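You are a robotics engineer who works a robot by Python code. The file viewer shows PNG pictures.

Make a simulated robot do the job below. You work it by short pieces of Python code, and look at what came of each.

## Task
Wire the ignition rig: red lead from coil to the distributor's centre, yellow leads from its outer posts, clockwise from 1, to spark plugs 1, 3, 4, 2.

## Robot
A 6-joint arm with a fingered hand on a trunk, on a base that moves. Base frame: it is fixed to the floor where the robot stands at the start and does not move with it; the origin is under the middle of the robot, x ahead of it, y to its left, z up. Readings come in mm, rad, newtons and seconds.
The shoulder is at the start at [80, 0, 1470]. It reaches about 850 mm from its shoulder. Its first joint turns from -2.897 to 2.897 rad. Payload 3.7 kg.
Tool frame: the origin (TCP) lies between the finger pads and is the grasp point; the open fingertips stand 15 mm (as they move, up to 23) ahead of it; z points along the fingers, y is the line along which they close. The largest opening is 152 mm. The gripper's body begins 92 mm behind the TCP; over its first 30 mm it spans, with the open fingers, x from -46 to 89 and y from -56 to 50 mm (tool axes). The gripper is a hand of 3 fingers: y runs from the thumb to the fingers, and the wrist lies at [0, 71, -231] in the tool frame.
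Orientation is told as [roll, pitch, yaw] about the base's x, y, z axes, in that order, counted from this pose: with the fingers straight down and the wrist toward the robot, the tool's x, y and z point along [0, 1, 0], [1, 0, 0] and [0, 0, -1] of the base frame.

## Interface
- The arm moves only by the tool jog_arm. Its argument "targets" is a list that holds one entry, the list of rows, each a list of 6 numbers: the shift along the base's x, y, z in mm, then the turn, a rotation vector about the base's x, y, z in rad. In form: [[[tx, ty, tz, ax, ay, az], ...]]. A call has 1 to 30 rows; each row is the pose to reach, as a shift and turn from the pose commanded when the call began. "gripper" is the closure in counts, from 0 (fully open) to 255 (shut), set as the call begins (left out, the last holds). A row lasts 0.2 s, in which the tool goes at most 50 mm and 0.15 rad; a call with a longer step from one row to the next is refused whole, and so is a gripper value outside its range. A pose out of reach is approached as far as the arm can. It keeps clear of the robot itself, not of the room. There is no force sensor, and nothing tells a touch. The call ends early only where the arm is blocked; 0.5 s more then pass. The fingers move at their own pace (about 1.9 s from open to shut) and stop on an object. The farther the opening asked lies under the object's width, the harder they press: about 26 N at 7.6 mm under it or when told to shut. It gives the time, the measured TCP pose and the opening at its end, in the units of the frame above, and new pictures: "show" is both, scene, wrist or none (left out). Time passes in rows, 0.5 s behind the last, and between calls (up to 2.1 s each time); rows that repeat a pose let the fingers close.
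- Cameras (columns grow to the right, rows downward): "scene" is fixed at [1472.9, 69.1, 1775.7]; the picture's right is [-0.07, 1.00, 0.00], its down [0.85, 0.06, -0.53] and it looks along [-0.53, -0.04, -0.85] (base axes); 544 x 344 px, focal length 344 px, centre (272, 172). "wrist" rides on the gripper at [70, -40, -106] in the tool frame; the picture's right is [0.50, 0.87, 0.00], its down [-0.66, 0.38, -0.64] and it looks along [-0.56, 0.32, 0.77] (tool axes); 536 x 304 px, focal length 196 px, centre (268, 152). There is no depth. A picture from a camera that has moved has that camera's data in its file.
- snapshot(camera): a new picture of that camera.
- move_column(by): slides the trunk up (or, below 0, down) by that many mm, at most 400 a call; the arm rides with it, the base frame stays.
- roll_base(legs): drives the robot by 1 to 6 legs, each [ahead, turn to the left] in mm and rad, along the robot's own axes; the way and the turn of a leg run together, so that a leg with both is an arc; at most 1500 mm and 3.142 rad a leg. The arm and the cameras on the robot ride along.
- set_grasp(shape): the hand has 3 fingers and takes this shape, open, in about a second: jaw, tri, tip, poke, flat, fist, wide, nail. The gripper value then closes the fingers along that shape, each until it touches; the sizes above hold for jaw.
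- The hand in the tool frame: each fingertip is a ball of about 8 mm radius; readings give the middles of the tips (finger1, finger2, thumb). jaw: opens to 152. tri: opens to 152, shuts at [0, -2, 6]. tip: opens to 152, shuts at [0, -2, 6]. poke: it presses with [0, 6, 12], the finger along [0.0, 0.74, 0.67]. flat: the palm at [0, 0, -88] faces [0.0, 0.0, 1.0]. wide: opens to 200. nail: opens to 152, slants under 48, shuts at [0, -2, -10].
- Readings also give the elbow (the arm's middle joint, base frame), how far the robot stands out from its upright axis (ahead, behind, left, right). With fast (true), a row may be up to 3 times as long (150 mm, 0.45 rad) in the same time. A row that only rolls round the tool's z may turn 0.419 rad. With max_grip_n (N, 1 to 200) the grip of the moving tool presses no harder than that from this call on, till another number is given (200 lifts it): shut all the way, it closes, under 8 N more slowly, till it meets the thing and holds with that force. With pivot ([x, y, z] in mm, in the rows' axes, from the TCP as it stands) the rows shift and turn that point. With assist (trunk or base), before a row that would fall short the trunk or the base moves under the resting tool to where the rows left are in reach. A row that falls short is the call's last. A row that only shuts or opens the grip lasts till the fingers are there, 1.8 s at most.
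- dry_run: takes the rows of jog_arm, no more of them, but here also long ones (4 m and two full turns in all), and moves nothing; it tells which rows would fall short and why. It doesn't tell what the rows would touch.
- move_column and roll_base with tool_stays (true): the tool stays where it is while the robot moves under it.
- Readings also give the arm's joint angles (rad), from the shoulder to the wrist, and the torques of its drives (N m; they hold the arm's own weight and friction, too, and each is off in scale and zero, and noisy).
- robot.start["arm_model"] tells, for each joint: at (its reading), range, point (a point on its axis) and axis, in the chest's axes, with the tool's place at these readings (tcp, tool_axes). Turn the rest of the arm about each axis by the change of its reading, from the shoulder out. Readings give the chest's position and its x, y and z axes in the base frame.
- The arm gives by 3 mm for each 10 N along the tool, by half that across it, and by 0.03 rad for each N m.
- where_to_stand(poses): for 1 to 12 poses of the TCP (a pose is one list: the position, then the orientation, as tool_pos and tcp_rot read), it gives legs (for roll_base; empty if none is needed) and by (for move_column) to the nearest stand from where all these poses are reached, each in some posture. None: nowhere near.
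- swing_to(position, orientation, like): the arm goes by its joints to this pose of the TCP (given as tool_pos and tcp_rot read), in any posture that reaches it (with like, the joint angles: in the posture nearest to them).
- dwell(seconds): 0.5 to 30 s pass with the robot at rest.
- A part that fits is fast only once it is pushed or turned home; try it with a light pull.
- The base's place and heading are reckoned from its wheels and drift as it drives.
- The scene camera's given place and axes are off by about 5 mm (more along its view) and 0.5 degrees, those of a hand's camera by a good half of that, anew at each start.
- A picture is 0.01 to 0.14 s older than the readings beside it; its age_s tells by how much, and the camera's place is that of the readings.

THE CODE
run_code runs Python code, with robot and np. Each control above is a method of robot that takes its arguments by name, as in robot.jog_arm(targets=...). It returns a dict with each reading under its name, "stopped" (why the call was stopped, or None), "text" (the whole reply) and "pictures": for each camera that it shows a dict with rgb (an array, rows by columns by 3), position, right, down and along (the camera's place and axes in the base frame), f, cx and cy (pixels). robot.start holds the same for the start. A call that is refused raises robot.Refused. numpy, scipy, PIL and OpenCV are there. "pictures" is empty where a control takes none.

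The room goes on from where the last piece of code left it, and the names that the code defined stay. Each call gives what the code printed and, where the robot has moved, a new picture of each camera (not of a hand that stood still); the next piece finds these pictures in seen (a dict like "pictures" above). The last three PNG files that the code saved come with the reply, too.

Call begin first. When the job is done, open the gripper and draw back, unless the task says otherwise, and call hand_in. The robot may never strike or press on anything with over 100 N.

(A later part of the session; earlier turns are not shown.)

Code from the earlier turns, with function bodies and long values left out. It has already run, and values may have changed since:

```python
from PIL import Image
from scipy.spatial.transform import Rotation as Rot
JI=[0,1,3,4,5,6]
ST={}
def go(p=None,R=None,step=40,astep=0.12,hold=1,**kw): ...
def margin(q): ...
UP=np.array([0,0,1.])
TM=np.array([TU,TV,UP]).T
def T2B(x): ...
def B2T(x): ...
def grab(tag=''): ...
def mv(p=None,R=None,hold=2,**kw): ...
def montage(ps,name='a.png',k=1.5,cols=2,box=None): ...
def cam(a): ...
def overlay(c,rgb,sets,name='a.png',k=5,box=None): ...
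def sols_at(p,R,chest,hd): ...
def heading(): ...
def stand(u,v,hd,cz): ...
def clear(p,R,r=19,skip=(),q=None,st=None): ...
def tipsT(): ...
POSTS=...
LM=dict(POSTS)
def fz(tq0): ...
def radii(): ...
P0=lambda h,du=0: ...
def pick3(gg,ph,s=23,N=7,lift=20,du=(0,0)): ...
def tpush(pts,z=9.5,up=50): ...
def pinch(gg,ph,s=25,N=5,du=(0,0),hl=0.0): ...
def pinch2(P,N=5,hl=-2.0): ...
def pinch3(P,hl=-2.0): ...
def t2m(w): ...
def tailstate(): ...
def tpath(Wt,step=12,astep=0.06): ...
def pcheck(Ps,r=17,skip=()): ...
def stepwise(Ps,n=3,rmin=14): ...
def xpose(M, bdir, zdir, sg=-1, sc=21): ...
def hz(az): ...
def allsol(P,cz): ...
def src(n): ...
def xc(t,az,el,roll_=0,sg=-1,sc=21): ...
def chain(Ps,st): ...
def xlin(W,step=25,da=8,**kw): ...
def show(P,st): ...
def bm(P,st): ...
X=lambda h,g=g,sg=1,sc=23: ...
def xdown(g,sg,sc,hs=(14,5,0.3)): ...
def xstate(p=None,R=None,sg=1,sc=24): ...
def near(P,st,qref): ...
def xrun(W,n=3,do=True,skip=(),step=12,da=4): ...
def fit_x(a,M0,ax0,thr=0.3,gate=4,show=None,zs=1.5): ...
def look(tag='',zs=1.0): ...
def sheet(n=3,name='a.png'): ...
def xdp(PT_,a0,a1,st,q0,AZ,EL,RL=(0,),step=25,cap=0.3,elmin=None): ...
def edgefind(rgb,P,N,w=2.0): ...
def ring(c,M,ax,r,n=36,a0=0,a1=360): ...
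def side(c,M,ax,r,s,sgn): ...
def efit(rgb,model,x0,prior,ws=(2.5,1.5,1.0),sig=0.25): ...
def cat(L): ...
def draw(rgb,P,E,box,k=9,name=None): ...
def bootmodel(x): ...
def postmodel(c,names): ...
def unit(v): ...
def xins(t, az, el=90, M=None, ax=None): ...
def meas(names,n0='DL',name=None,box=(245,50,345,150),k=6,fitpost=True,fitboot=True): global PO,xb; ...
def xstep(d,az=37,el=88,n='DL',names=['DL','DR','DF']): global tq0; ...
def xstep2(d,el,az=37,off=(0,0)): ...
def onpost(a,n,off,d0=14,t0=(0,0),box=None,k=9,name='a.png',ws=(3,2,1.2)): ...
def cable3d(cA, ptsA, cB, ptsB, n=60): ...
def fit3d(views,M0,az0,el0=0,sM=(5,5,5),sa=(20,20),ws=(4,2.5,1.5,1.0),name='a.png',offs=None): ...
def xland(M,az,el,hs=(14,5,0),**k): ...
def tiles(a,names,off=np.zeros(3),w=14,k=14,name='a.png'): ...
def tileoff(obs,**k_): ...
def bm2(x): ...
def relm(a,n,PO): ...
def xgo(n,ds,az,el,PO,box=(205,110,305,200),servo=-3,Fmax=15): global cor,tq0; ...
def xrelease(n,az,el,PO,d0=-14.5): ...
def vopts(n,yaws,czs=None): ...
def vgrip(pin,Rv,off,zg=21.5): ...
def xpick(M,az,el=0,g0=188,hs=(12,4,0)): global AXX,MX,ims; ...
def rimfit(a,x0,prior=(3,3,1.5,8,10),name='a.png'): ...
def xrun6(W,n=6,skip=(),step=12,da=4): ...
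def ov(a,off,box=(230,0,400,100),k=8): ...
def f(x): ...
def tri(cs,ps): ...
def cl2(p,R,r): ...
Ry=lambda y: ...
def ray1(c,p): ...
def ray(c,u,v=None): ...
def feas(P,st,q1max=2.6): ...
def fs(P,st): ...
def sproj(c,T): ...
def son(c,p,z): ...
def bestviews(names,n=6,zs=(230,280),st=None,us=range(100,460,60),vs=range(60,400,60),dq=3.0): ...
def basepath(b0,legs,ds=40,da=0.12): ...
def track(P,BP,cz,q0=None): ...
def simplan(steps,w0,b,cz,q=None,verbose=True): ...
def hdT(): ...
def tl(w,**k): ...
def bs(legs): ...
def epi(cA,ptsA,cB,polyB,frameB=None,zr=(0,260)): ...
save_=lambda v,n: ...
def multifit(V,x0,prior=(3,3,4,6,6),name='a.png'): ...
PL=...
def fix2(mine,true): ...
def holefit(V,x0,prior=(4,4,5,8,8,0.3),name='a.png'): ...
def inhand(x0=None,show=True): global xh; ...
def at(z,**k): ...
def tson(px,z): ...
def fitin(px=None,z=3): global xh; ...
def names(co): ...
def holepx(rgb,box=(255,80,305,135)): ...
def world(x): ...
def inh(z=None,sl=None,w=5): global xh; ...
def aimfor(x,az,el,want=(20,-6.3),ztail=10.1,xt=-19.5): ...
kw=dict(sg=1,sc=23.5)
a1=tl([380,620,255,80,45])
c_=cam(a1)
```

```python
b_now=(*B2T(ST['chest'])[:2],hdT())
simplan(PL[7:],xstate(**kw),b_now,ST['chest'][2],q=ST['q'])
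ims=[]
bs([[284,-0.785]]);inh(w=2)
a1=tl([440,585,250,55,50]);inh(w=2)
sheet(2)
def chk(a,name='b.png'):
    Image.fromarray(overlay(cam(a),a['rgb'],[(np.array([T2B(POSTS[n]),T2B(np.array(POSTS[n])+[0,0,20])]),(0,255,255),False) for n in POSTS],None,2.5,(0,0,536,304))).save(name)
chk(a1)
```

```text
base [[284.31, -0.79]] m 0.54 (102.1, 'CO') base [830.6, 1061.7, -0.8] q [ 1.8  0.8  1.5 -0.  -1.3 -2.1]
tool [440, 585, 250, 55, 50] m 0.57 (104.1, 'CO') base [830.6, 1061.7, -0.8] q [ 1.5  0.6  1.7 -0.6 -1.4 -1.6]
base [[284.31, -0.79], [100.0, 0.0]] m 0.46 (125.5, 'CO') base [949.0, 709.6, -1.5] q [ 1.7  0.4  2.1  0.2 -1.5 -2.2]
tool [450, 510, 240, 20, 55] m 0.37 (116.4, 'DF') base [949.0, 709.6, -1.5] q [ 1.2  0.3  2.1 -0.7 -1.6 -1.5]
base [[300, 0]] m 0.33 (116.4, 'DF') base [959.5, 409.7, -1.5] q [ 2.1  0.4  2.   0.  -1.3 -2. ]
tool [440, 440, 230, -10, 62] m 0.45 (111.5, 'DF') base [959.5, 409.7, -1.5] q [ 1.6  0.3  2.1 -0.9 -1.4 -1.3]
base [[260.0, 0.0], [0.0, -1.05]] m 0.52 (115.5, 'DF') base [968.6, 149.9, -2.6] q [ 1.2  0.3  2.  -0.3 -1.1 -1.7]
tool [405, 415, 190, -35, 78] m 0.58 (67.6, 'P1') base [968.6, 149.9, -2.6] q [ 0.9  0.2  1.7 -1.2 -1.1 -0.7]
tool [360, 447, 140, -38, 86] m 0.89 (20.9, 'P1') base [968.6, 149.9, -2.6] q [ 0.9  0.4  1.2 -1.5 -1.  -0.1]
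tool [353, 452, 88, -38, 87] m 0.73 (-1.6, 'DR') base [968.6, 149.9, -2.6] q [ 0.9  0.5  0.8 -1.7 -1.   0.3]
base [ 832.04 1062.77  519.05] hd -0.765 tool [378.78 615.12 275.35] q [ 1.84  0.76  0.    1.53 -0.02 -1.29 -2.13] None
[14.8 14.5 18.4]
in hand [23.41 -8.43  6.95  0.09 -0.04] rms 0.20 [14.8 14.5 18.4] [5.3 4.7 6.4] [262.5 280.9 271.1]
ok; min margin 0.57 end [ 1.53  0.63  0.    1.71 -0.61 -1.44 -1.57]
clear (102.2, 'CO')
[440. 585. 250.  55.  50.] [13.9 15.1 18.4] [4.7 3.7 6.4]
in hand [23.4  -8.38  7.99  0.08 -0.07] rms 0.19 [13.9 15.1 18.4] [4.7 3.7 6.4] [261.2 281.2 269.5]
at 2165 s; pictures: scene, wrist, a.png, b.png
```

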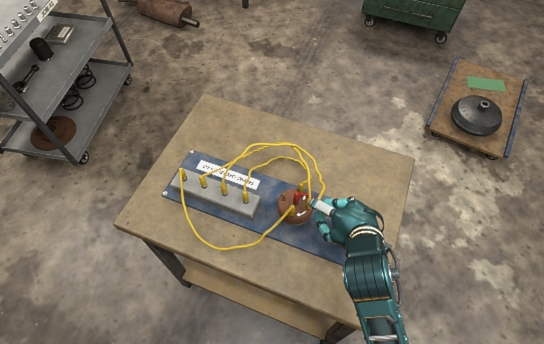

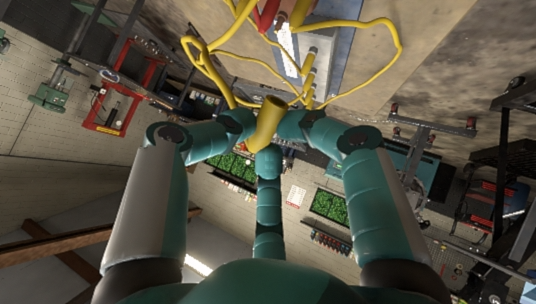

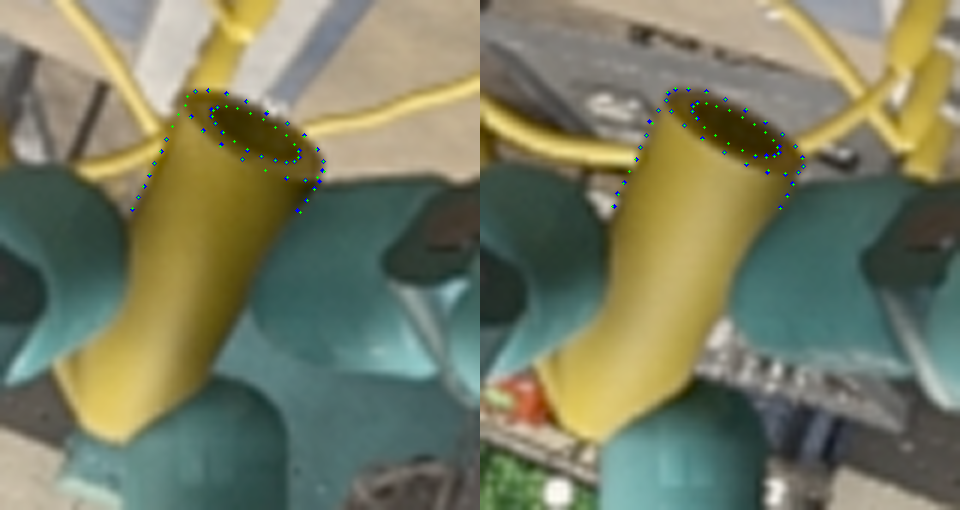

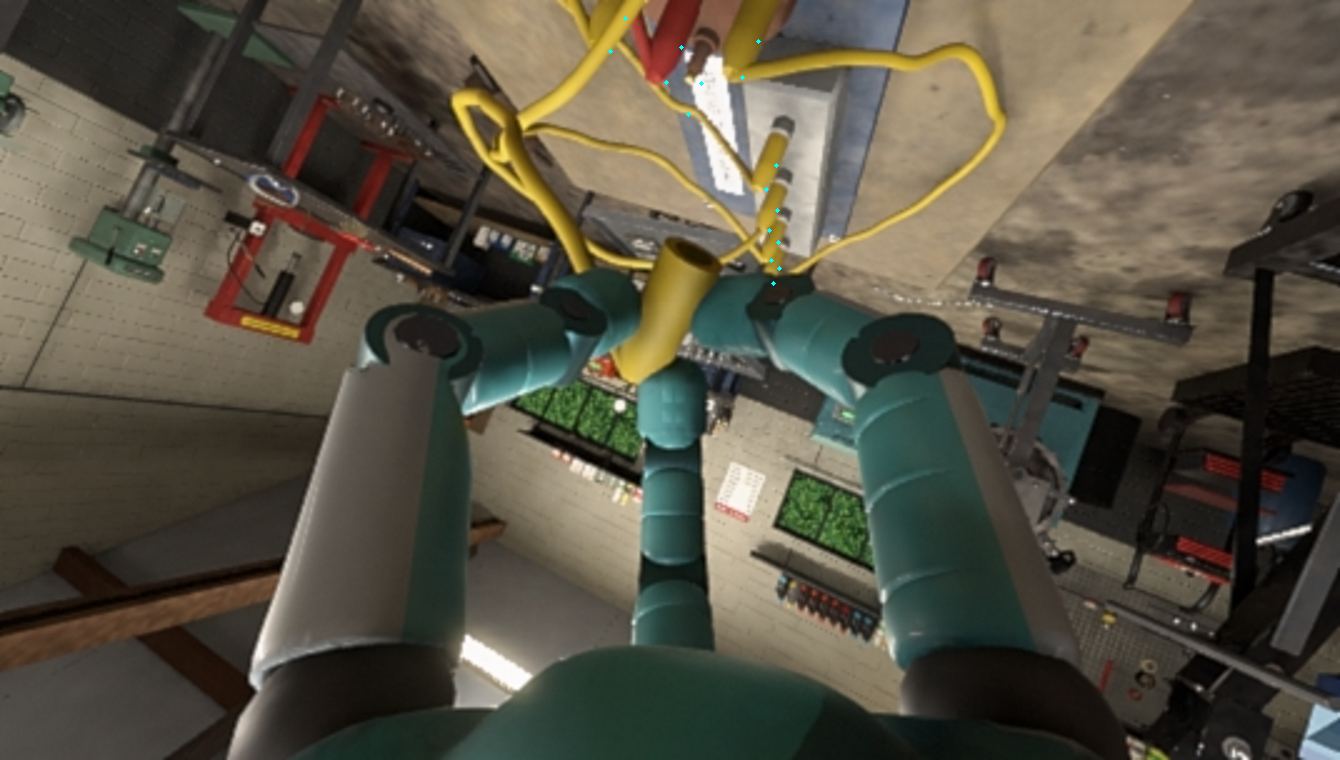

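```python
ims=[]
bs([[284,-0.795],[100,0]]);inh(w=2)
a1=tl([450,510,240,20,55]);inh(w=2)
sheet(2);chk(a1)
```

```text
base [942.87 708.5  519.35] hd -1.576 tool [435.39 578.26 273.85] q [ 1.71  0.43  0.    2.12  0.22 -1.51 -2.2 ] None
[13.9 13.3 18.4]
in hand [23.32 -8.15  8.95  0.07 -0.09] rms 0.20 [13.9 13.3 18.4] [4.7 4.3 6.4] [261.8 279.4 270.1]
ok; min margin 0.33 end [ 1.16  0.32  0.    2.18 -0.74 -1.57 -1.53]
clear (116.4, 'DF')
[450. 510. 240.  20.  55.] [13.9 13.3 18.9] [4.7 4.3 5.1]
in hand [23.94 -8.36  8.79  0.06 -0.09] rms 0.35 [13.9 13.3 18.9] [4.7 4.3 5.1] [249.6 268.4 259.5]
at 2177 s; pictures: scene, wrist, a.png, b.png
```

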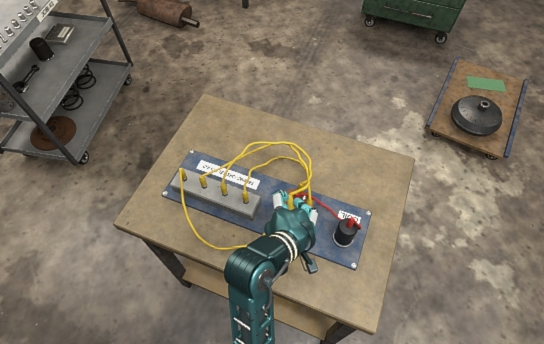

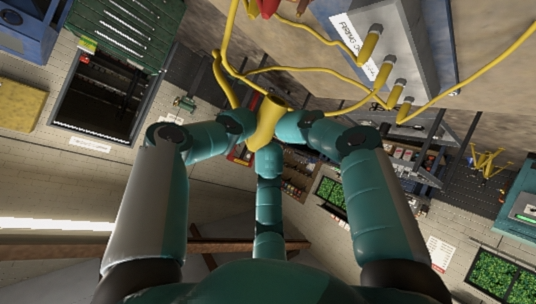

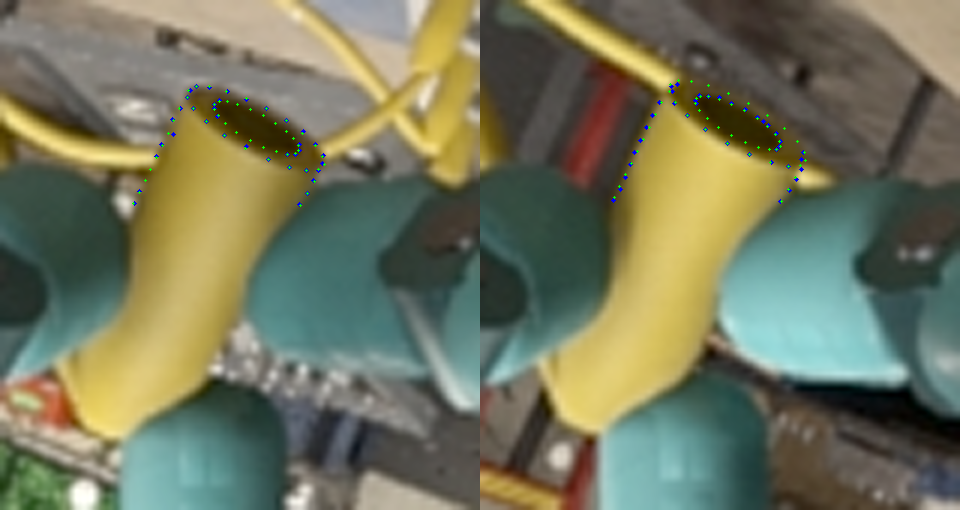

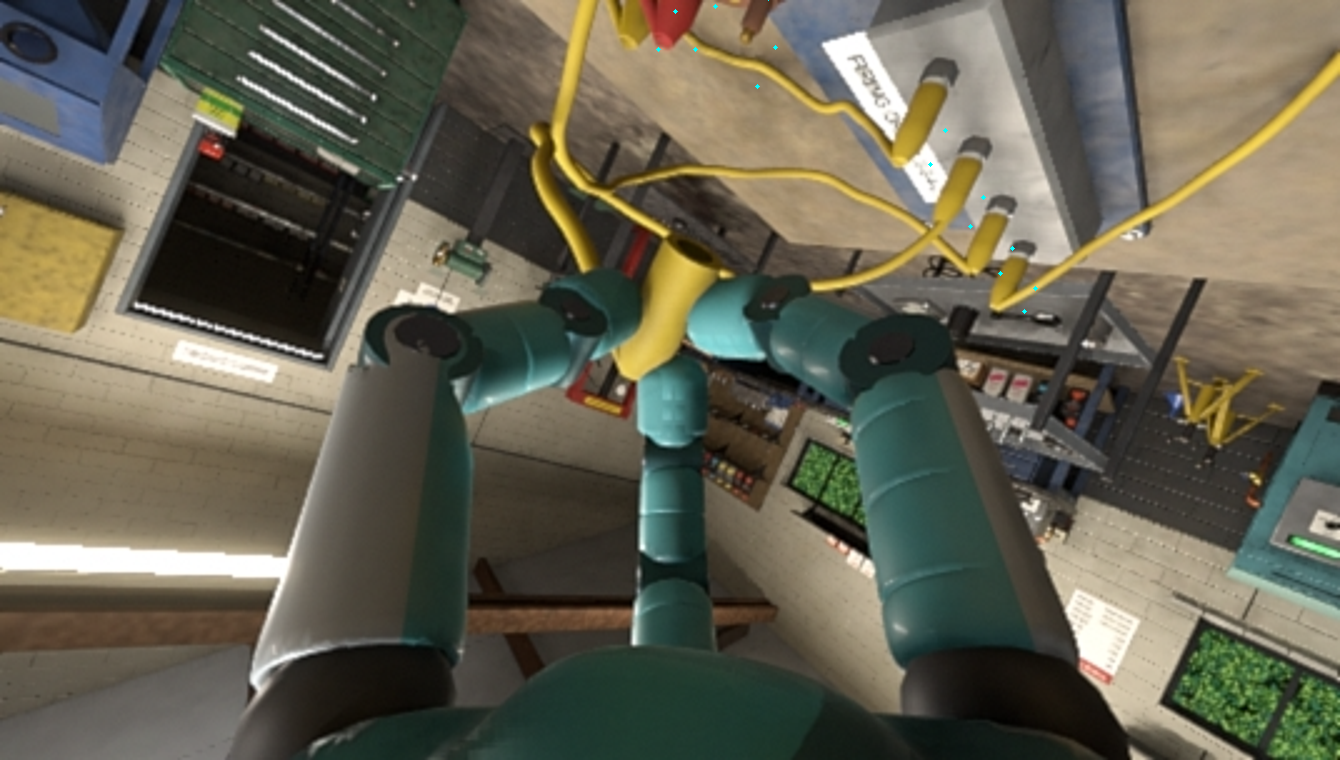

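```python
Pi=xc(np.array(POSTS['DR'])+[0,0,-17],-36,86,**kw)
for v_ in (708,600,500,400,300,200,150):
    row=[]
    for hd_ in (-1.576,-2.2,-2.6):
        best=None
        for cz in (1200,1270,1340,1400):
            st=stand(943,v_,hd_,cz)
            for q_ in sols_at(*Pi,*st):
                m_=min(margin(q_),abs(q_[5])-0.15);cl=clear(*Pi,15,skip=('DR',),q=q_,st=st)
                if cl[0]>0 and (best is None or m_>best[0]):best=(round(m_,2),cz,q_[JI].round(1).tolist())
        row.append(best)
    print(v_,row)
```

```text
708 [None, None, None]
600 [(np.float64(0.14), 1200, [1.0, 0.7, 0.9, -1.5, -1.9, -0.1]), (np.float64(0.07), 1270, [0.3, 0.6, 0.8, -1.5, -1.9, 0.1]), (np.float64(0.01), 1270, [-0.1, 0.6, 0.8, -1.5, -2.0, 0.1])]
500 [(np.float64(0.33), 1270, [1.2, 0.6, 0.9, -1.5, -1.7, 0.0]), (np.float64(0.28), 1340, [0.5, 0.5, 0.8, -1.5, -1.7, 0.3]), (np.float64(0.2), 1340, [0.0, 0.5, 0.8, -1.5, -1.8, 0.2])]
400 [(np.float64(0.54), 1340, [1.4, 0.6, 0.6, -1.6, -1.5, 0.3]), (np.float64(0.49), 1340, [0.7, 0.4, 1.0, -1.5, -1.5, 0.1]), (np.float64(0.44), 1400, [0.3, 0.4, 0.6, -1.5, -1.6, 0.5])]
300 [(np.float64(0.75), 1270, [1.6, 0.5, 1.1, -1.5, -1.3, -0.1]), (np.float64(0.73), 1340, [1.0, 0.3, 1.1, -1.6, -1.3, 0.1]), (np.float64(0.67), 1340, [0.5, 0.3, 1.2, -1.5, -1.3, 0.1])]
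200 [(np.float64(0.92), 1200, [1.9, 0.5, 1.3, -1.4, -1.1, -0.3]), (np.float64(0.91), 1200, [1.2, 0.4, 1.5, -1.3, -1.1, -0.5]), (np.float64(0.93), 1340, [0.8, 0.3, 1.1, -1.6, -1.1, 0.1])]
150 [(np.float64(0.81), 1200, [2.0, 0.6, 1.2, -1.4, -1.0, -0.3]), (np.float64(0.83), 1200, [1.3, 0.4, 1.5, -1.3, -1.0, -0.5]), (np.float64(0.88), 1200, [0.9, 0.3, 1.6, -1.3, -1.0, -0.5])]
at 2177 s; pictures: none, as the robot has not moved
```

```python
b_now=(*B2T(ST['chest'])[:2],hdT())
for az_ in (20,35):
    PL3=[('tool',[490,545,200,az_,40]),('tool',[505,565,100,az_,15]),('tool',[505,565,35,az_,0]),('base',[[300,0]]),('tool',[505,565,10,az_,8]),('tool',[505,565,100,az_-10,15]),('tool',[480,520,200,0,45]),('tool',[425,445,215,-20,68]),('tool',[385,432,180,-33,81]),('tool',[358,449,135,-36,86]),('tool',[353,452,88,-36,86])]
    simplan(PL3,xstate(**kw),b_now,ST['chest'][2],q=ST['q']);print()
```

```text
tool [490, 545, 200, 20, 40] m 0.25 (109.9, 'DF') base [942.9, 708.5, -1.6] q [ 1.2  0.3  2.2 -0.7 -1.8 -1.7]
tool [505, 565, 100, 20, 15] m 0.20 (67.2, 'DF') base [942.9, 708.5, -1.6] q [ 1.3  0.4  1.8 -0.7 -1.8 -1.8]
tool [505, 565, 35, 20, 0] m 0.21 (25.5, 'table') base [942.9, 708.5, -1.6] q [ 1.2  0.5  1.3 -0.7 -1.8 -1.8]
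base [[300, 0]] m 0.29 (25.5, 'table') base [941.2, 408.5, -1.6] q [ 1.9  0.5  1.3 -0.5 -1.4 -2.3]
tool [505, 565, 10, 20, 8] m 0.71 (1.6, 'table') base [941.2, 408.5, -1.6] q [ 2.   0.4  1.4 -0.4 -1.2 -2.2]
tool [505, 565, 100, 10, 15] m 0.49 (16.8, 'table') base [941.2, 408.5, -1.6] q [ 2.   0.4  1.7 -0.4 -1.5 -2.2]
tool [480, 520, 200, 0, 45] m 0.43 (65.6, 'DF') base [941.2, 408.5, -1.6] q [ 1.9  0.3  2.1 -0.4 -1.5 -1.8]
tool [425, 445, 215, -20, 68] m 0.42 (87.0, 'DF') base [941.2, 408.5, -1.6] q [ 1.5  0.2  2.  -1.1 -1.4 -1. ]
tool [385, 432, 180, -33, 81] m 0.49 (53.9, 'P1') base [941.2, 408.5, -1.6] q [ 1.4  0.4  1.5 -1.4 -1.5 -0.4]
tool [358, 449, 135, -36, 86] m 0.50 (18.1, 'DC') base [941.2, 408.5, -1.6] q [ 1.4  0.5  1.  -1.5 -1.5  0. ]
tool [353, 452, 88, -36, 86] m 0.51 (-1.7, 'DR') base [941.2, 408.5, -1.6] q [ 1.4  0.6  0.6 -1.5 -1.5  0.3]

tool [490, 545, 200, 35, 40] m 0.32 (111.1, 'DF') base [942.9, 708.5, -1.6] q [ 1.3  0.3  2.2 -0.4 -1.7 -1.9]
tool [505, 565, 100, 35, 15] m 0.32 (75.9, 'DF') base [942.9, 708.5, -1.6] q [ 1.3  0.3  1.9 -0.6 -1.7 -2. ]
tool [505, 565, 35, 35, 0] m 0.33 (25.5, 'table') base [942.9, 708.5, -1.6] q [ 1.2  0.4  1.4 -0.7 -1.6 -2. ]
base [[300, 0]] m 0.41 (25.5, 'table') base [941.2, 408.5, -1.6] q [ 1.9  0.5  1.4 -0.4 -1.3 -2.6]
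tool [505, 565, 10, 35, 8] m 0.45 (1.6, 'table') base [941.2, 408.5, -1.6] q [ 2.   0.4  1.4 -0.3 -1.2 -2.5]
tool [505, 565, 100, 25, 15] m 0.47 (16.8, 'table') base [941.2, 408.5, -1.6] q [ 2.   0.4  1.7 -0.2 -1.4 -2.4]
tool [480, 520, 200, 0, 45] m 0.43 (67.6, 'DF') base [941.2, 408.5, -1.6] q [ 1.9  0.3  2.1 -0.4 -1.5 -1.8]
tool [425, 445, 215, -20, 68] m 0.42 (87.0, 'DF') base [941.2, 408.5, -1.6] q [ 1.5  0.2  2.  -1.1 -1.4 -1. ]
tool [385, 432, 180, -33, 81] m 0.49 (53.9, 'P1') base [941.2, 408.5, -1.6] q [ 1.4  0.4  1.5 -1.4 -1.5 -0.4]
tool [358, 449, 135, -36, 86] m 0.50 (18.1, 'DC') base [941.2, 408.5, -1.6] q [ 1.4  0.5  1.  -1.5 -1.5  0. ]
tool [353, 452, 88, -36, 86] m 0.51 (-1.7, 'DR') base [941.2, 408.5, -1.6] q [ 1.4  0.6  0.6 -1.5 -1.5  0.3]
at 2177 s; pictures: none, as the robot has not moved
```

```python
print(LM)
c_=cam(a1)
obs={'DR':((746,38),108),'DC':((663,45),139),'P1':((899,162),106),'P2':((938,228),106),'P3':((972,271),106),'P4':((997,306),106)}
for n,(px,z) in obs.items():print(n,(son(c_,np.array(px)/2.5,z)-np.array(POSTS[n])).round(1))
print(son(c_,np.array((1133,233))/2.5,9))
for n,px in {'P1':(940,72),'P2':(976,149),'P3':(1002,206),'P4':(1023,249)}.items():print(n,(son(c_,np.array(px)/2.5,56)-np.array(POSTS[n])).round(1))
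```

```text
{'CO': (373.1, 643, 127.3), 'DC': (353.05, 489.2, 117.2), 'DF': (390, 489.2, 107), 'DL': (353.1, 526.2, 107), 'DN': (316.1, 489.2, 107), 'DR': (353.05, 452.2, 107), 'P1': (387.1, 349.1, 84), 'P2': (387.1, 281.1, 84), 'P3': (387.1, 213.1, 84), 'P4': (387.1, 145.1, 84), 'sNL': (269, 692.5, 10), 'sNR': (266, 93, 10), 'sFR': (436, 93, 10), 'sFL': (437, 694, 10)}
DR [-9.6 11.   1. ]
DC [-12.3   9.1  21.8]
P1 [-14.5   7.1  22. ]
P2 [-19.8   0.6  22. ]
P3 [-17.7   4.9  22. ]
P4 [-17.9   7.9  22. ]
[419.82 100.35   9.  ]
P1 [-10.1  12.7 -28. ]
P2 [-12.3  11.1 -28. ]
P3 [-15.   10.2 -28. ]
P4 [-16.5  11.7 -28. ]
at 2177 s; pictures: none, as the robot has not moved
```

```python
tr=[np.array(LM[n][:2]) for n in ('DR','P1','P2','P3','P4','sFR')]
of=[(-9.6,11),(-11,11),(-13,10),(-15,9),(-16.5,10),(-16.2,7.4)]
fix2([t_+np.array(o_) for t_,o_ in zip(tr,of)],tr);print(xstate(**kw).round())
ims=[]
tl([490,548,200,28,40]);inh(w=2)
a1=tl([505,565,100,30,15]);inh(w=2)
sheet(2);chk(a1)
```

```text
rot -0.022 base [947. 711. 519.] hd -1.555
[458. 502. 240.  21.  55.]
ok; min margin 0.32 end [ 1.31  0.3   0.    2.21 -0.56 -1.69 -1.83]
clear (111.9, 'DF')
[490. 548. 200.  28.  40.] [12.7 13.3 18.9] [5.1 4.3 5.1]
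in hand [23.49 -8.22 10.2   0.07 -0.08] rms 0.19 [12.7 13.3 18.9] [5.1 4.3 5.1] [210.1 224.7 217.4]
ok; min margin 0.29 end [ 1.29  0.36  0.    1.82 -0.63 -1.72 -1.95]
clear (72.8, 'DF')
[505. 565. 100.  30.  15.] [14.3 13.3 18.9] [4.7 4.3 5.1]
in hand [24.09 -8.65  9.34  0.08 -0.08] rms 0.25 [14.3 13.3 18.9] [4.7 4.3 5.1] [104.3 110.9 107.4]
at 2182 s; pictures: scene, wrist, a.png, b.png
```

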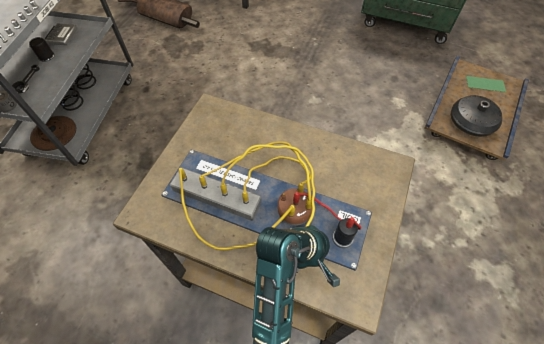

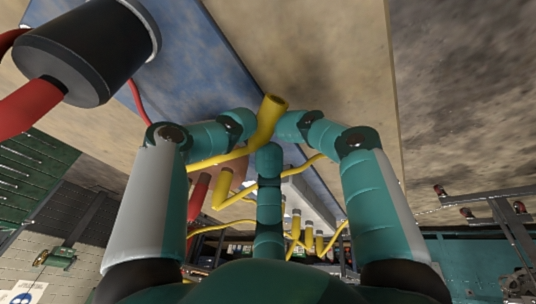

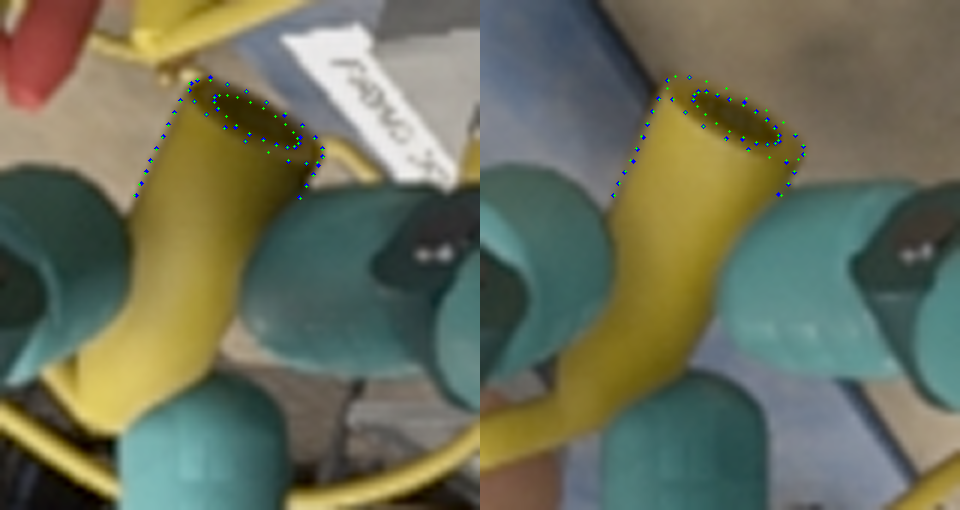

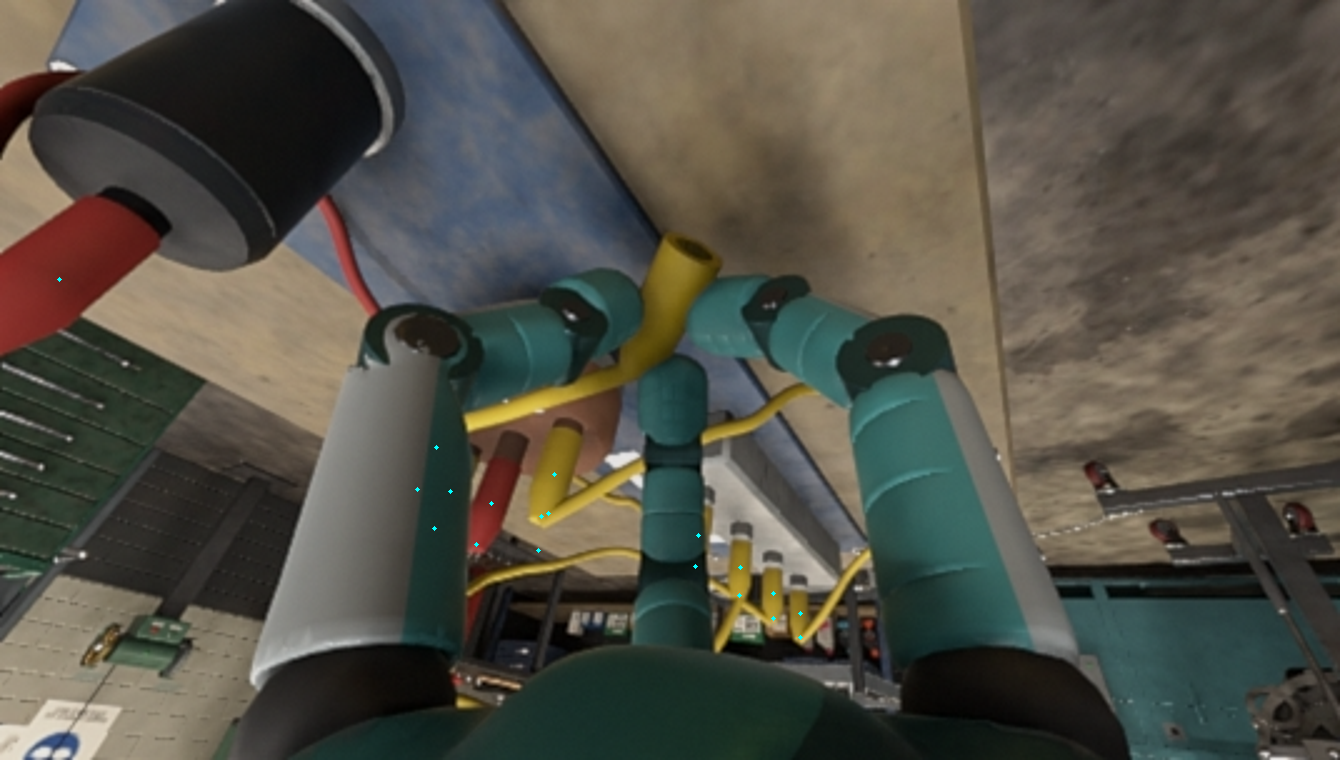

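```python
ims=[]
tl([505,565,35,30,0]);inh(w=2)
xland([505,565,17],30,0,hs=(6,0));tq0=np.array(ST['r']['joint torques'])
for i in range(5):
    mv(ST['cp']-UP*1.5,hold=2,step=1.5);F_=fz(tq0);print(F_.round(1),tipsT()[:,2].round(1))
    if F_[2]>3:break
inh(w=3);sheet(2)
```

```text
ok; min margin 0.30 end [ 1.26  0.48  0.    1.37 -0.68 -1.66 -1.9 ]
clear (25.5, 'table')
[505. 565.  35.  30.  -0.] [14.3 13.3 18.9] [4.7 4.3 5.1]
in hand [24.37 -8.72  8.6   0.09 -0.05] rms 0.36 [14.3 13.3 18.9] [4.7 4.3 5.1] [38.  38.5 37.7]
h 6 err [ 1.8 -1.8  0.2] tips z [23.5 24.  24.4] [14.3 13.3 17.1]
h 0 err [-0.1  1.9  0. ] tips z [17.7 18.2 17.5] [14.3 13.3 16.8]
[-0.2  0.4  0.1] [15.3 15.8 15.1]
[-0.3 -1.1  1.8] [14.6 15.1 15.8]
[ 0.4 -0.4  3.4] [14.6 15.1 15.4]
in hand [24.97 -8.28  9.69  0.12  0.01] rms 0.29 [14.3 13.3 16.3] [4.7 4.3 4. ] [14.6 15.1 15.4]
at 2190 s; pictures: scene, wrist, a.png
```

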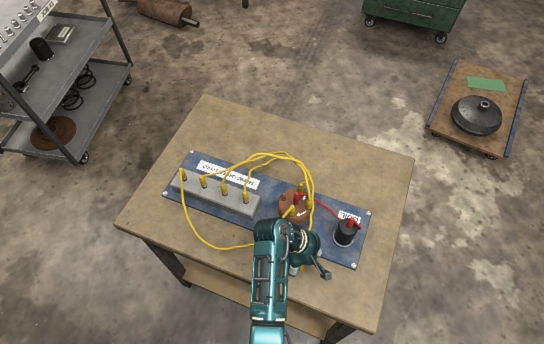

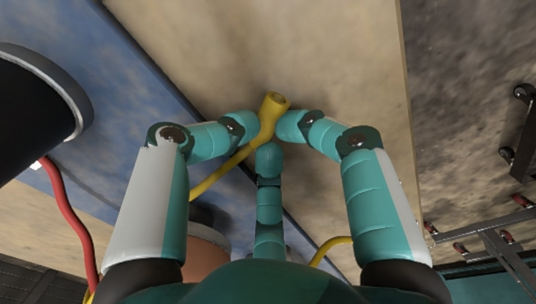

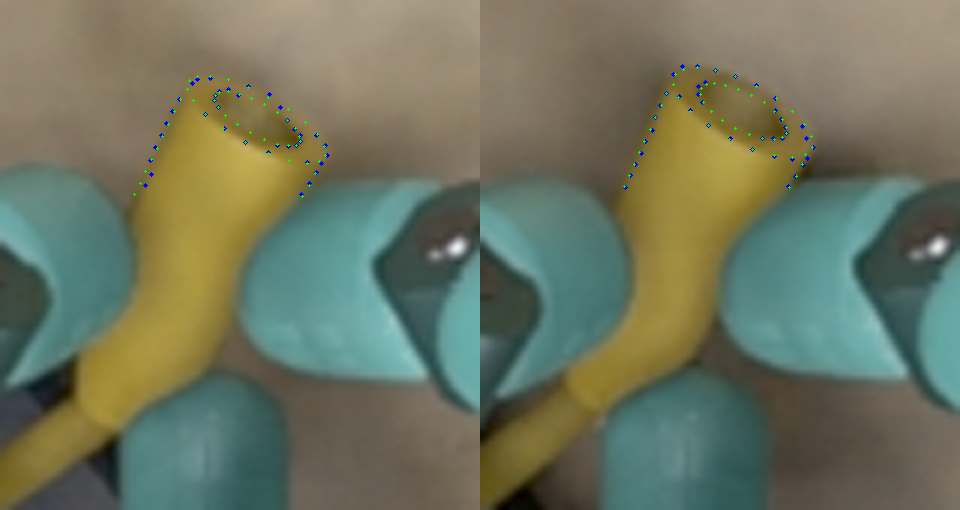

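```python
ims=[]
go(gripper=255,max_grip_n=2.0,hold=3);inh(w=3)
for i in range(8):
    mv(ST['cp']-UP*1.5,hold=1,step=1.5);F_=fz(tq0);print(F_.round(1));inh(w=3)
    if F_[2]>8.5 or tipsT()[:,2].mean()<9.3:break
sheet(3)
```

```text
in hand [24.96 -8.27  9.98  0.13  0.01] rms 0.29 [14.6 14.4 17.3] [5.  5.3 4.5] [15.5 15.4 16.2]
[-1.4  1.9  5.4]
in hand [25.11 -8.69  9.    0.15  0.  ] rms 0.26 [15.3 14.4 17.3] [4.8 5.3 4.5] [15.4 15.  15.8]
[-1.1  2.5  5.7]
in hand [25.25 -8.96  8.24  0.15  0.  ] rms 0.29 [15.3 14.4 18.7] [4.8 5.3 4.7] [14.9 14.5 15.1]
[-1.5  1.5  6.2]
in hand [25.24 -9.14  7.05  0.15  0.01] rms 0.27 [15.9 14.4 18.7] [4.8 5.3 5.6] [13.1 12.7 12.4]
[-0.7  1.2  5.6]
in hand [25.37 -9.02  5.33  0.14  0.01] rms 0.23 [15.9 14.4 20.2] [4.8 5.3 6.1] [11.3 10.9 10.1]
[-0.4  0.5  6.8]
in hand [25.43 -8.82  4.73  0.14  0.01] rms 0.25 [15.9 14.4 20.2] [4.8 5.3 6.1] [11.  10.6  9.8]
[0.1 1.3 9.8]
in hand [25.63 -9.01  4.04  0.14  0.01] rms 0.27 [15.9 14.4 18.9] [4.8 5.3 6.7] [10.7 10.4  9. ]
at 2196 s; pictures: scene, wrist, a.png
```

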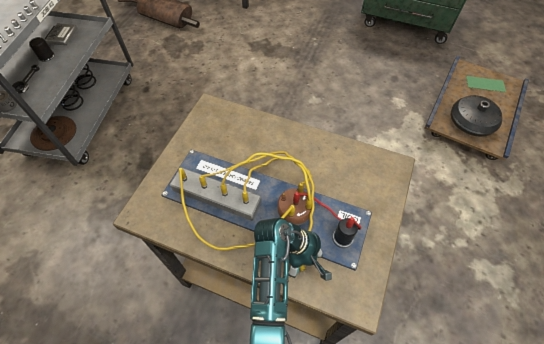

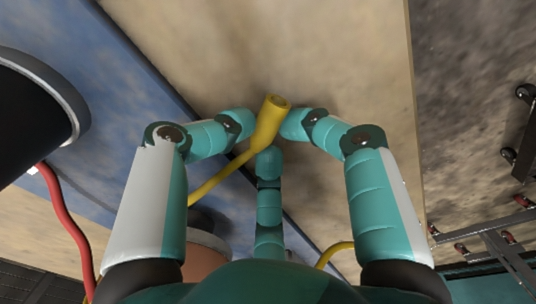

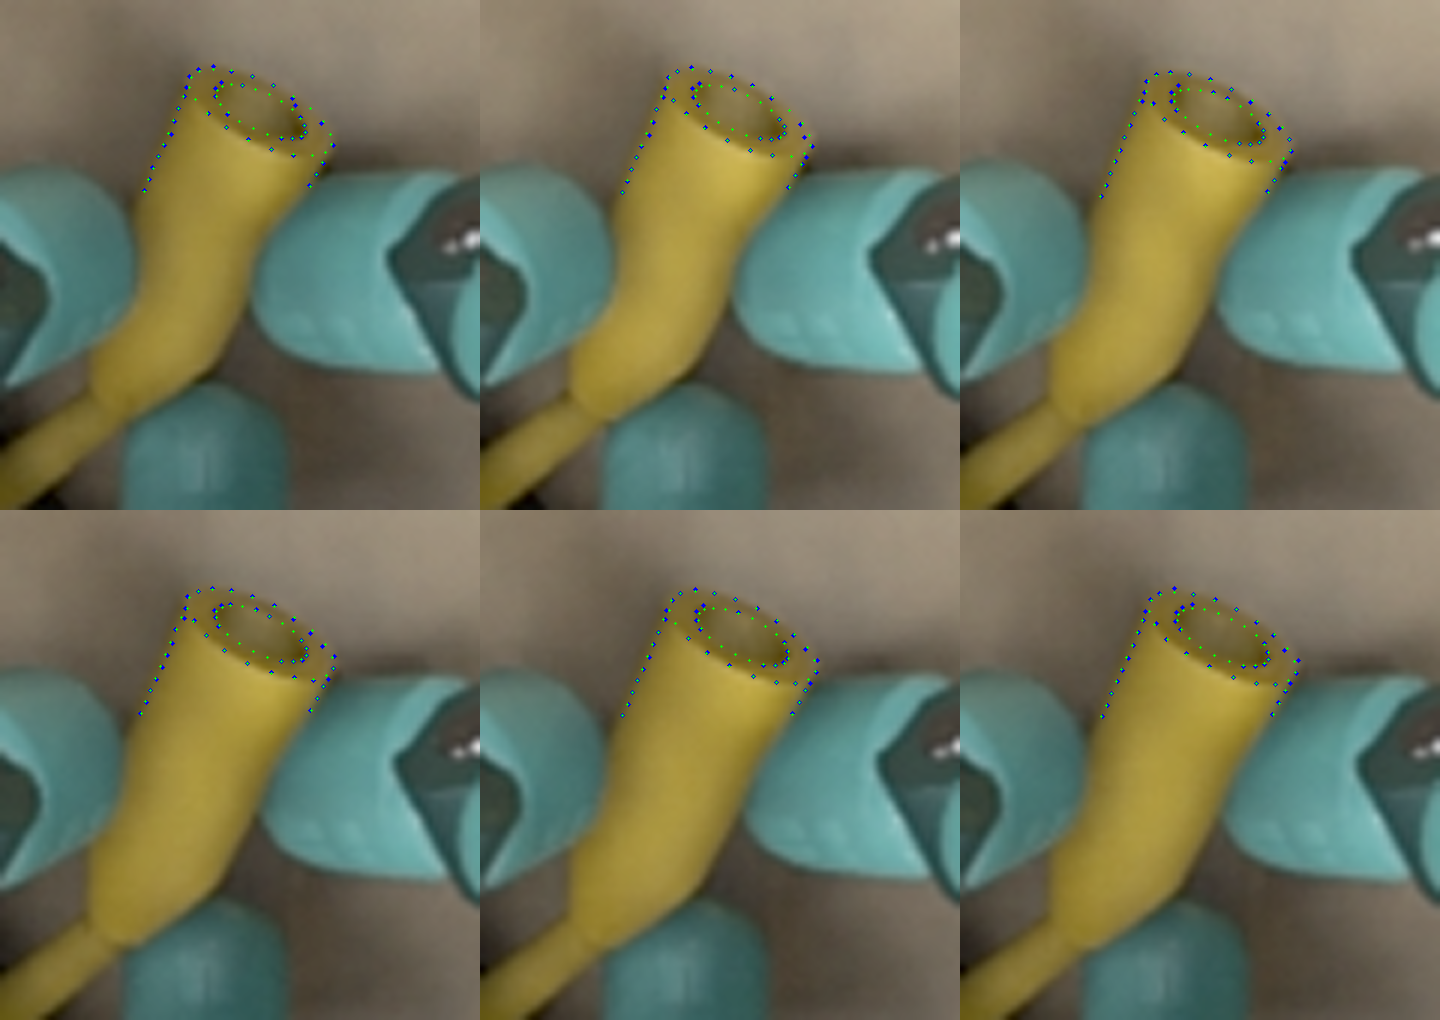

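```python
ims=[]
mv(ST['cp']+UP*2.2,hold=1,step=1.5);print(fz(tq0).round(1),tipsT()[:,2].round(1))
go(gripper=211,max_grip_n=200,hold=3);inh(w=4)
sheet(1);montage([grab()],'b.png',5,1,(200,60,340,190))
```

```text
[-0.3  2.4  8.1] [10.9 10.5 10.6]
in hand [25.42 -7.62  3.86  0.16  0.11] rms 0.40 [21.2 21.1 20.5] [5.9 6.5 5.3] [10.1  9.6 10.8]
at 2198 s; pictures: scene, wrist, a.png, b.png
```

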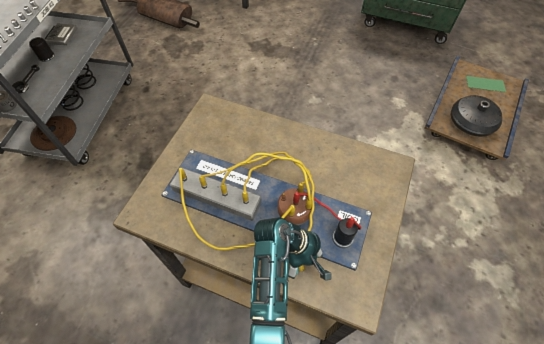

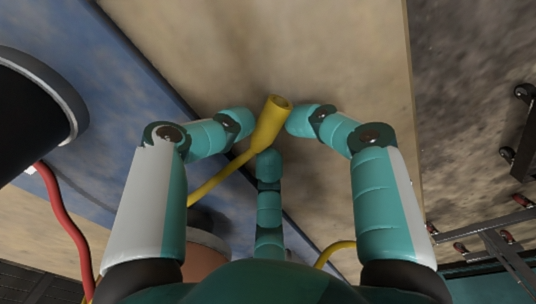

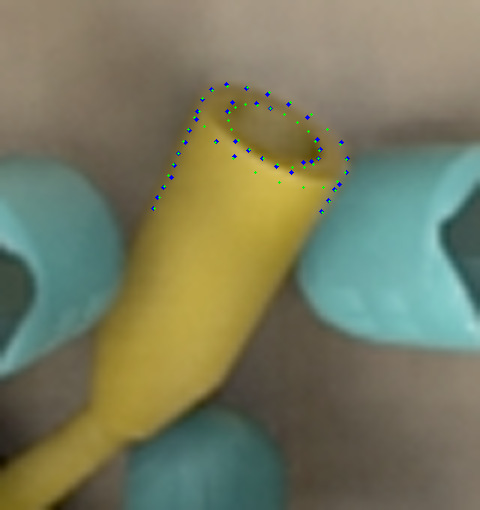

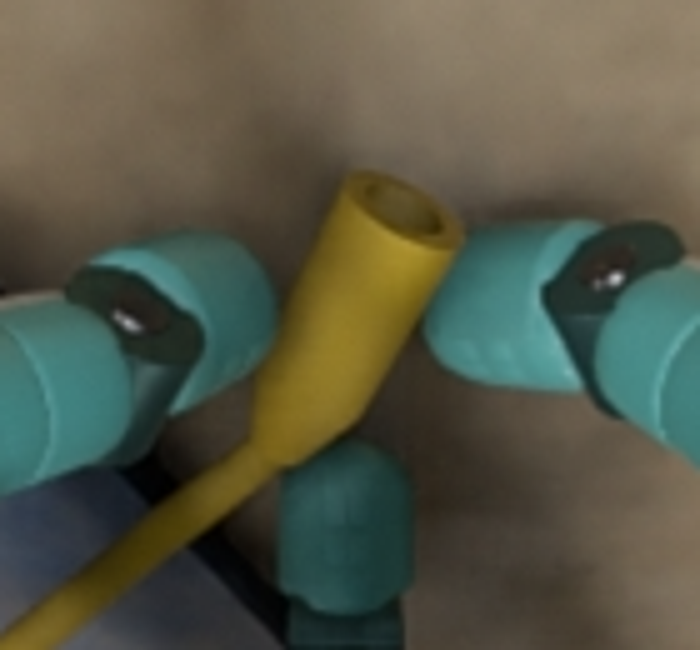

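```python
L=[]
mv(ST['cp']+UP*3,hold=2,step=1.5,gripper=194,max_grip_n=200);L.append(grab())
mv(ST['cp']+UP*12+ST['cR'][:,0]*4,hold=1,step=4);L.append(grab())
mv(ST['cp']+UP*30+ST['cR'][:,0]*14,hold=2,step=6);L.append(grab())
montage(L,'a.png',3.5,3,(200,60,340,190));print(xstate(**kw).round())
```

```text
[522. 573.  51.  30.  -0.]
at 2202 s; pictures: scene, wrist, a.png
```

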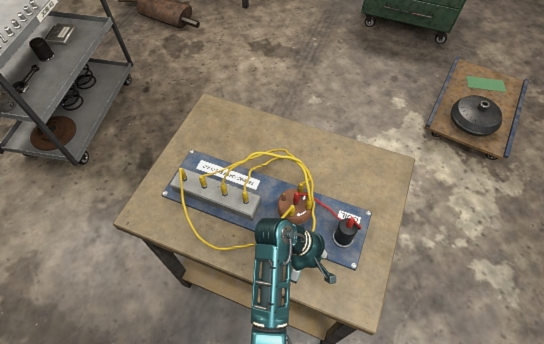

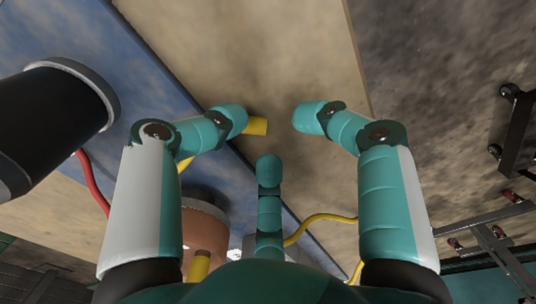

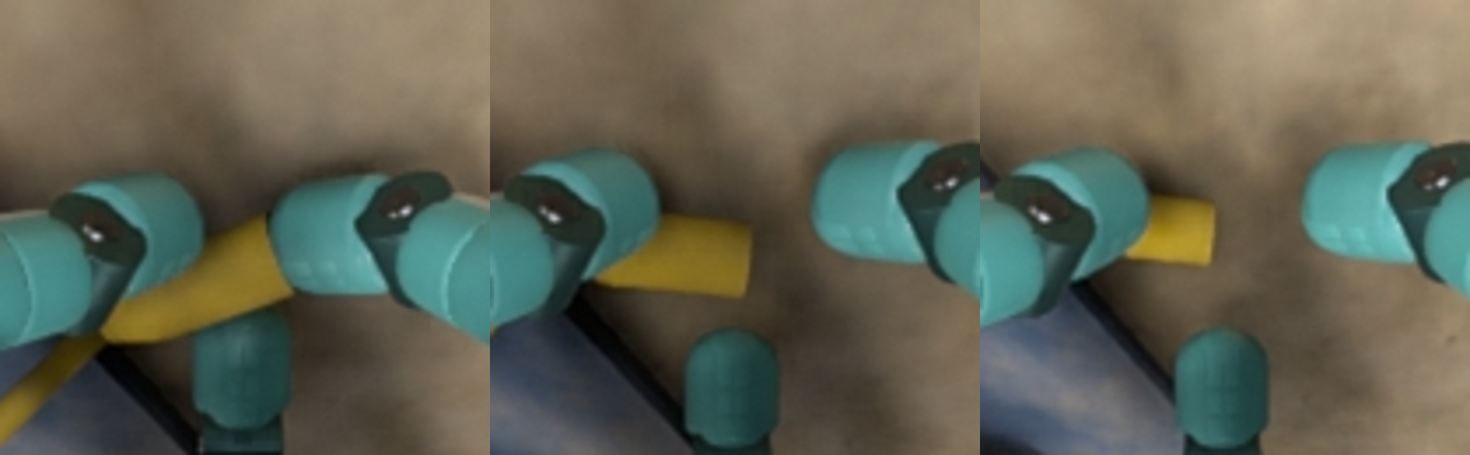

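```python
mv(*xc([520,570,85],25,0,**kw),step=10);V=[grab()]
mv(*xc([520,550,85],-5,0,**kw),step=10,astep=0.08);V.append(grab())
montage(V,'a.png',2.2,1)
```

```text
no IK at 4 [1253.23   95.9   910.55]
Traceback (most recent call last):
  File "code455", line 2, in <module>
    mv(*xc([520,550,85],-5,0,**kw),step=10,astep=0.08);V.append(grab())
    ~~^^^^^^^^^^^^^^^^^^^^^^^^^^^^^^^^^^^^^^^^^^^^^^^^
  File "code12", line 11, in mv
    check(poses);raise Exception('path not ok')
                 ^^^^^^^^^^^^^^^^^^^^^^^^^^^^^^
Exception: path not ok
at 2204 s; pictures: scene, wrist
```

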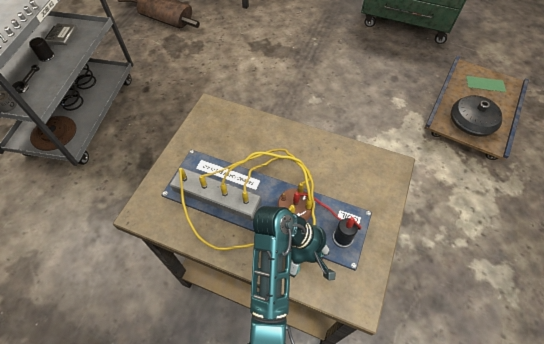

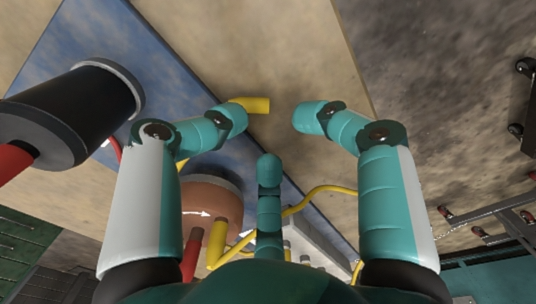

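```python
c_=cam(V[0])
M_=son(c_,(269,105),9);T_=son(c_,(231,103),9);print(M_,T_,np.degrees(np.arctan2(*(M_-T_)[1::-1])))
montage(V,'a.png',7,1,(170,70,310,190))
azb=np.degrees(np.arctan2(*(M_-T_)[1::-1]))
Ps_={'pick':xc(M_,azb,0,**kw),'up':xc(M_+[0,0,100],azb,15,**kw),'mid':xc([440,470,210],-30,55,**kw),'pre':xc([385,432,180],-33,81,**kw),'ins':Pi if 0 else xc(np.array(POSTS['DR'])+[0,0,-17],-36,86,**kw)}
for v_ in (450,350,250,150):
    for hd_ in (-1.555,-2.1,-2.6):
        print(v_,hd_,[feas(P,stand(947,v_,hd_,ST['chest'][2]))[0] for P in Ps_.values()])
```

```text
[490.36 541.93   9.  ] [459.26 566.38   9.  ] -38.16988934741482
450 -1.555 [0.34, None, 0.22, 0.4, 0.33]
450 -2.1 [0.12, None, 0.17, 0.34, 0.39]
450 -2.6 [0.01, None, 0.09, 0.25, 0.31]
350 -1.555 [None, 0.19, 0.39, 0.62, 0.61]
350 -2.1 [0.36, 0.11, 0.34, 0.58, 0.62]
350 -2.6 [0.21, 0.02, 0.27, 0.49, 0.54]
250 -1.555 [None, 0.44, 0.57, 0.86, 0.5]
250 -2.1 [None, 0.32, 0.52, 0.83, 0.86]
250 -2.6 [0.45, 0.22, 0.46, 0.76, 0.8]
150 -1.555 [None, None, 0.72, 0.83, None]
150 -2.1 [None, 0.5, 0.7, 0.84, 0.69]
150 -2.6 [None, 0.47, 0.63, 0.89, 0.86]
at 2204 s; pictures: a.png
```

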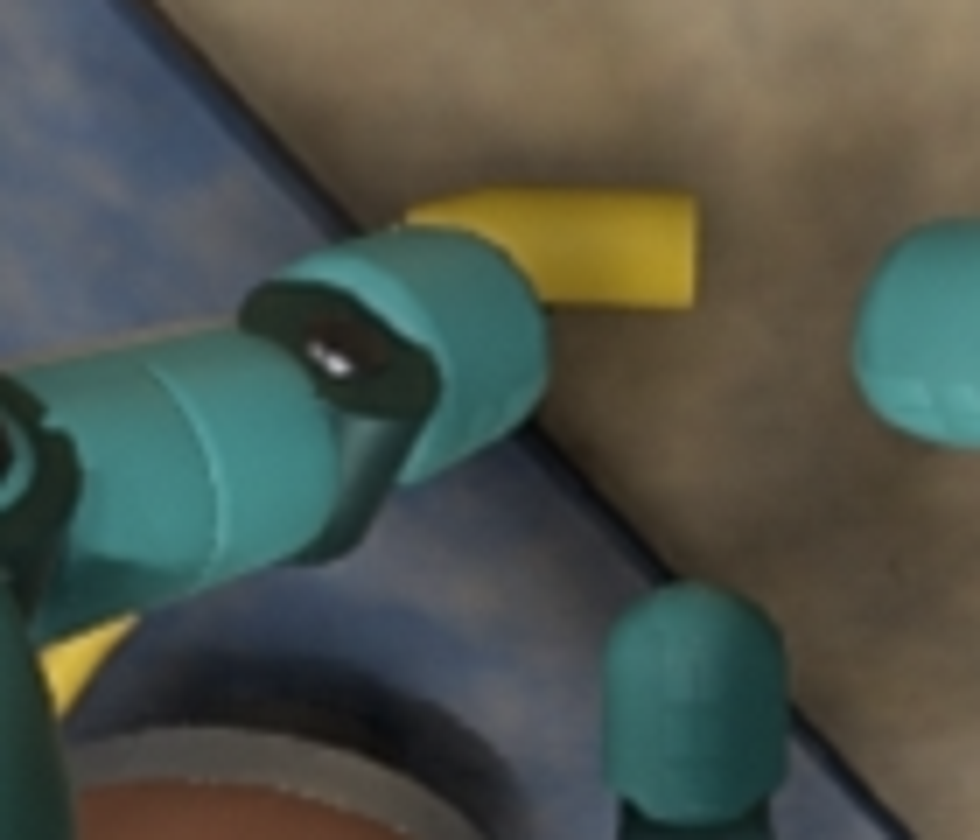

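```python
f7=lambda x,y:(170+x/7,70+y/7)
for p in [(160,0),(355,222),(540,420),(700,585),(930,840)]:print(son(c_,f7(*p),0).round(1),son(c_,f7(*p),1.5).round(1))
M_=son(c_,f7(696,252),9.5);T_=son(c_,f7(408,245),9.5);print(M_,T_,np.degrees(np.arctan2(*(M_-T_)[1::-1])))
def vp(o,az):
    R=xc([0,0,0],az,0,**kw)[1];return T2B(o),R
azb=np.degrees(np.arctan2(*(M_-T_)[1::-1]))
og=M_-20*hz(azb)+5*hz(azb+90);og[2]=16.5;print(og)
st=(ST['chest'],heading())
for dz in (0,30):
  for da in (0,30,62):
    o=T_+Rot.from_euler('z',da,degrees=True).apply(og-T_)+[0,0,dz];P=vp(o,azb+60+da);print(da,o.round(),feas(P,st)[0],clear(*P,25,skip=('table',)))
```

```text
[448.1 611.1   0. ] [448.8 611.2   1.5]
[447.1 571.3   0. ] [447.8 571.7   1.5]
[447.6 526.2   0. ] [448.3 526.9   1.5]
[448.9 479.5  -0. ] [449.6 480.6   1.5]
[448.5 387.1   0. ] [449.2 388.8   1.5]
[490.23 540.94   9.5 ] [455.65 566.45   9.5 ] -36.41181981714256
[477.1  556.84  16.5 ]
0 [477. 557.  16.] 0.38 (1.8, 'plate', 12)
30 [479. 569.  16.] 0.64 (-1.3, 'plate', 24)
62 [474. 581.  16.] 0.08 (-5.5, 'plate', 24)
0 [477. 557.  46.] 0.3 (26.0, 'plate', 12)
30 [479. 569.  46.] 0.55 (25.2, 'plate', 24)
62 [474. 581.  46.] 0.07 (24.5, 'plate', 24)
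at 2204 s; pictures: none, as the robot has not moved
```

```python
L=[];haz=azb+60
mv(*vp(og+[0,0,30],haz),step=10,gripper=199,max_grip_n=200)
cor_=np.zeros(3)
for h in (14,6,0.5):
    P=vp(og+[0,0,h],haz);mv(P[0]+cor_,P[1],hold=3,step=4);e=P[0]-ST['p'];L.append(grab());print((e@TM).round(1),tipsT().round(1).tolist())
    if h>2:cor_+=0.6*e
montage(L,'a.png',3.5,3,(200,60,340,190))
```

```text
[ 1.  -0.3  2. ] [[500.4, 555.2, 23.5], [460.7, 536.2, 21.9], [466.4, 579.8, 22.7]]
[-1.1  0.5  0. ] [[502.6, 554.5, 17.5], [462.8, 535.5, 15.9], [468.6, 579.1, 16.7]]
[-0.2 -0.6 -0.8] [[502.2, 556.1, 12.7], [461.9, 536.6, 11.3], [467.7, 580.2, 12.0]]
at 2209 s; pictures: scene, wrist, a.png
```

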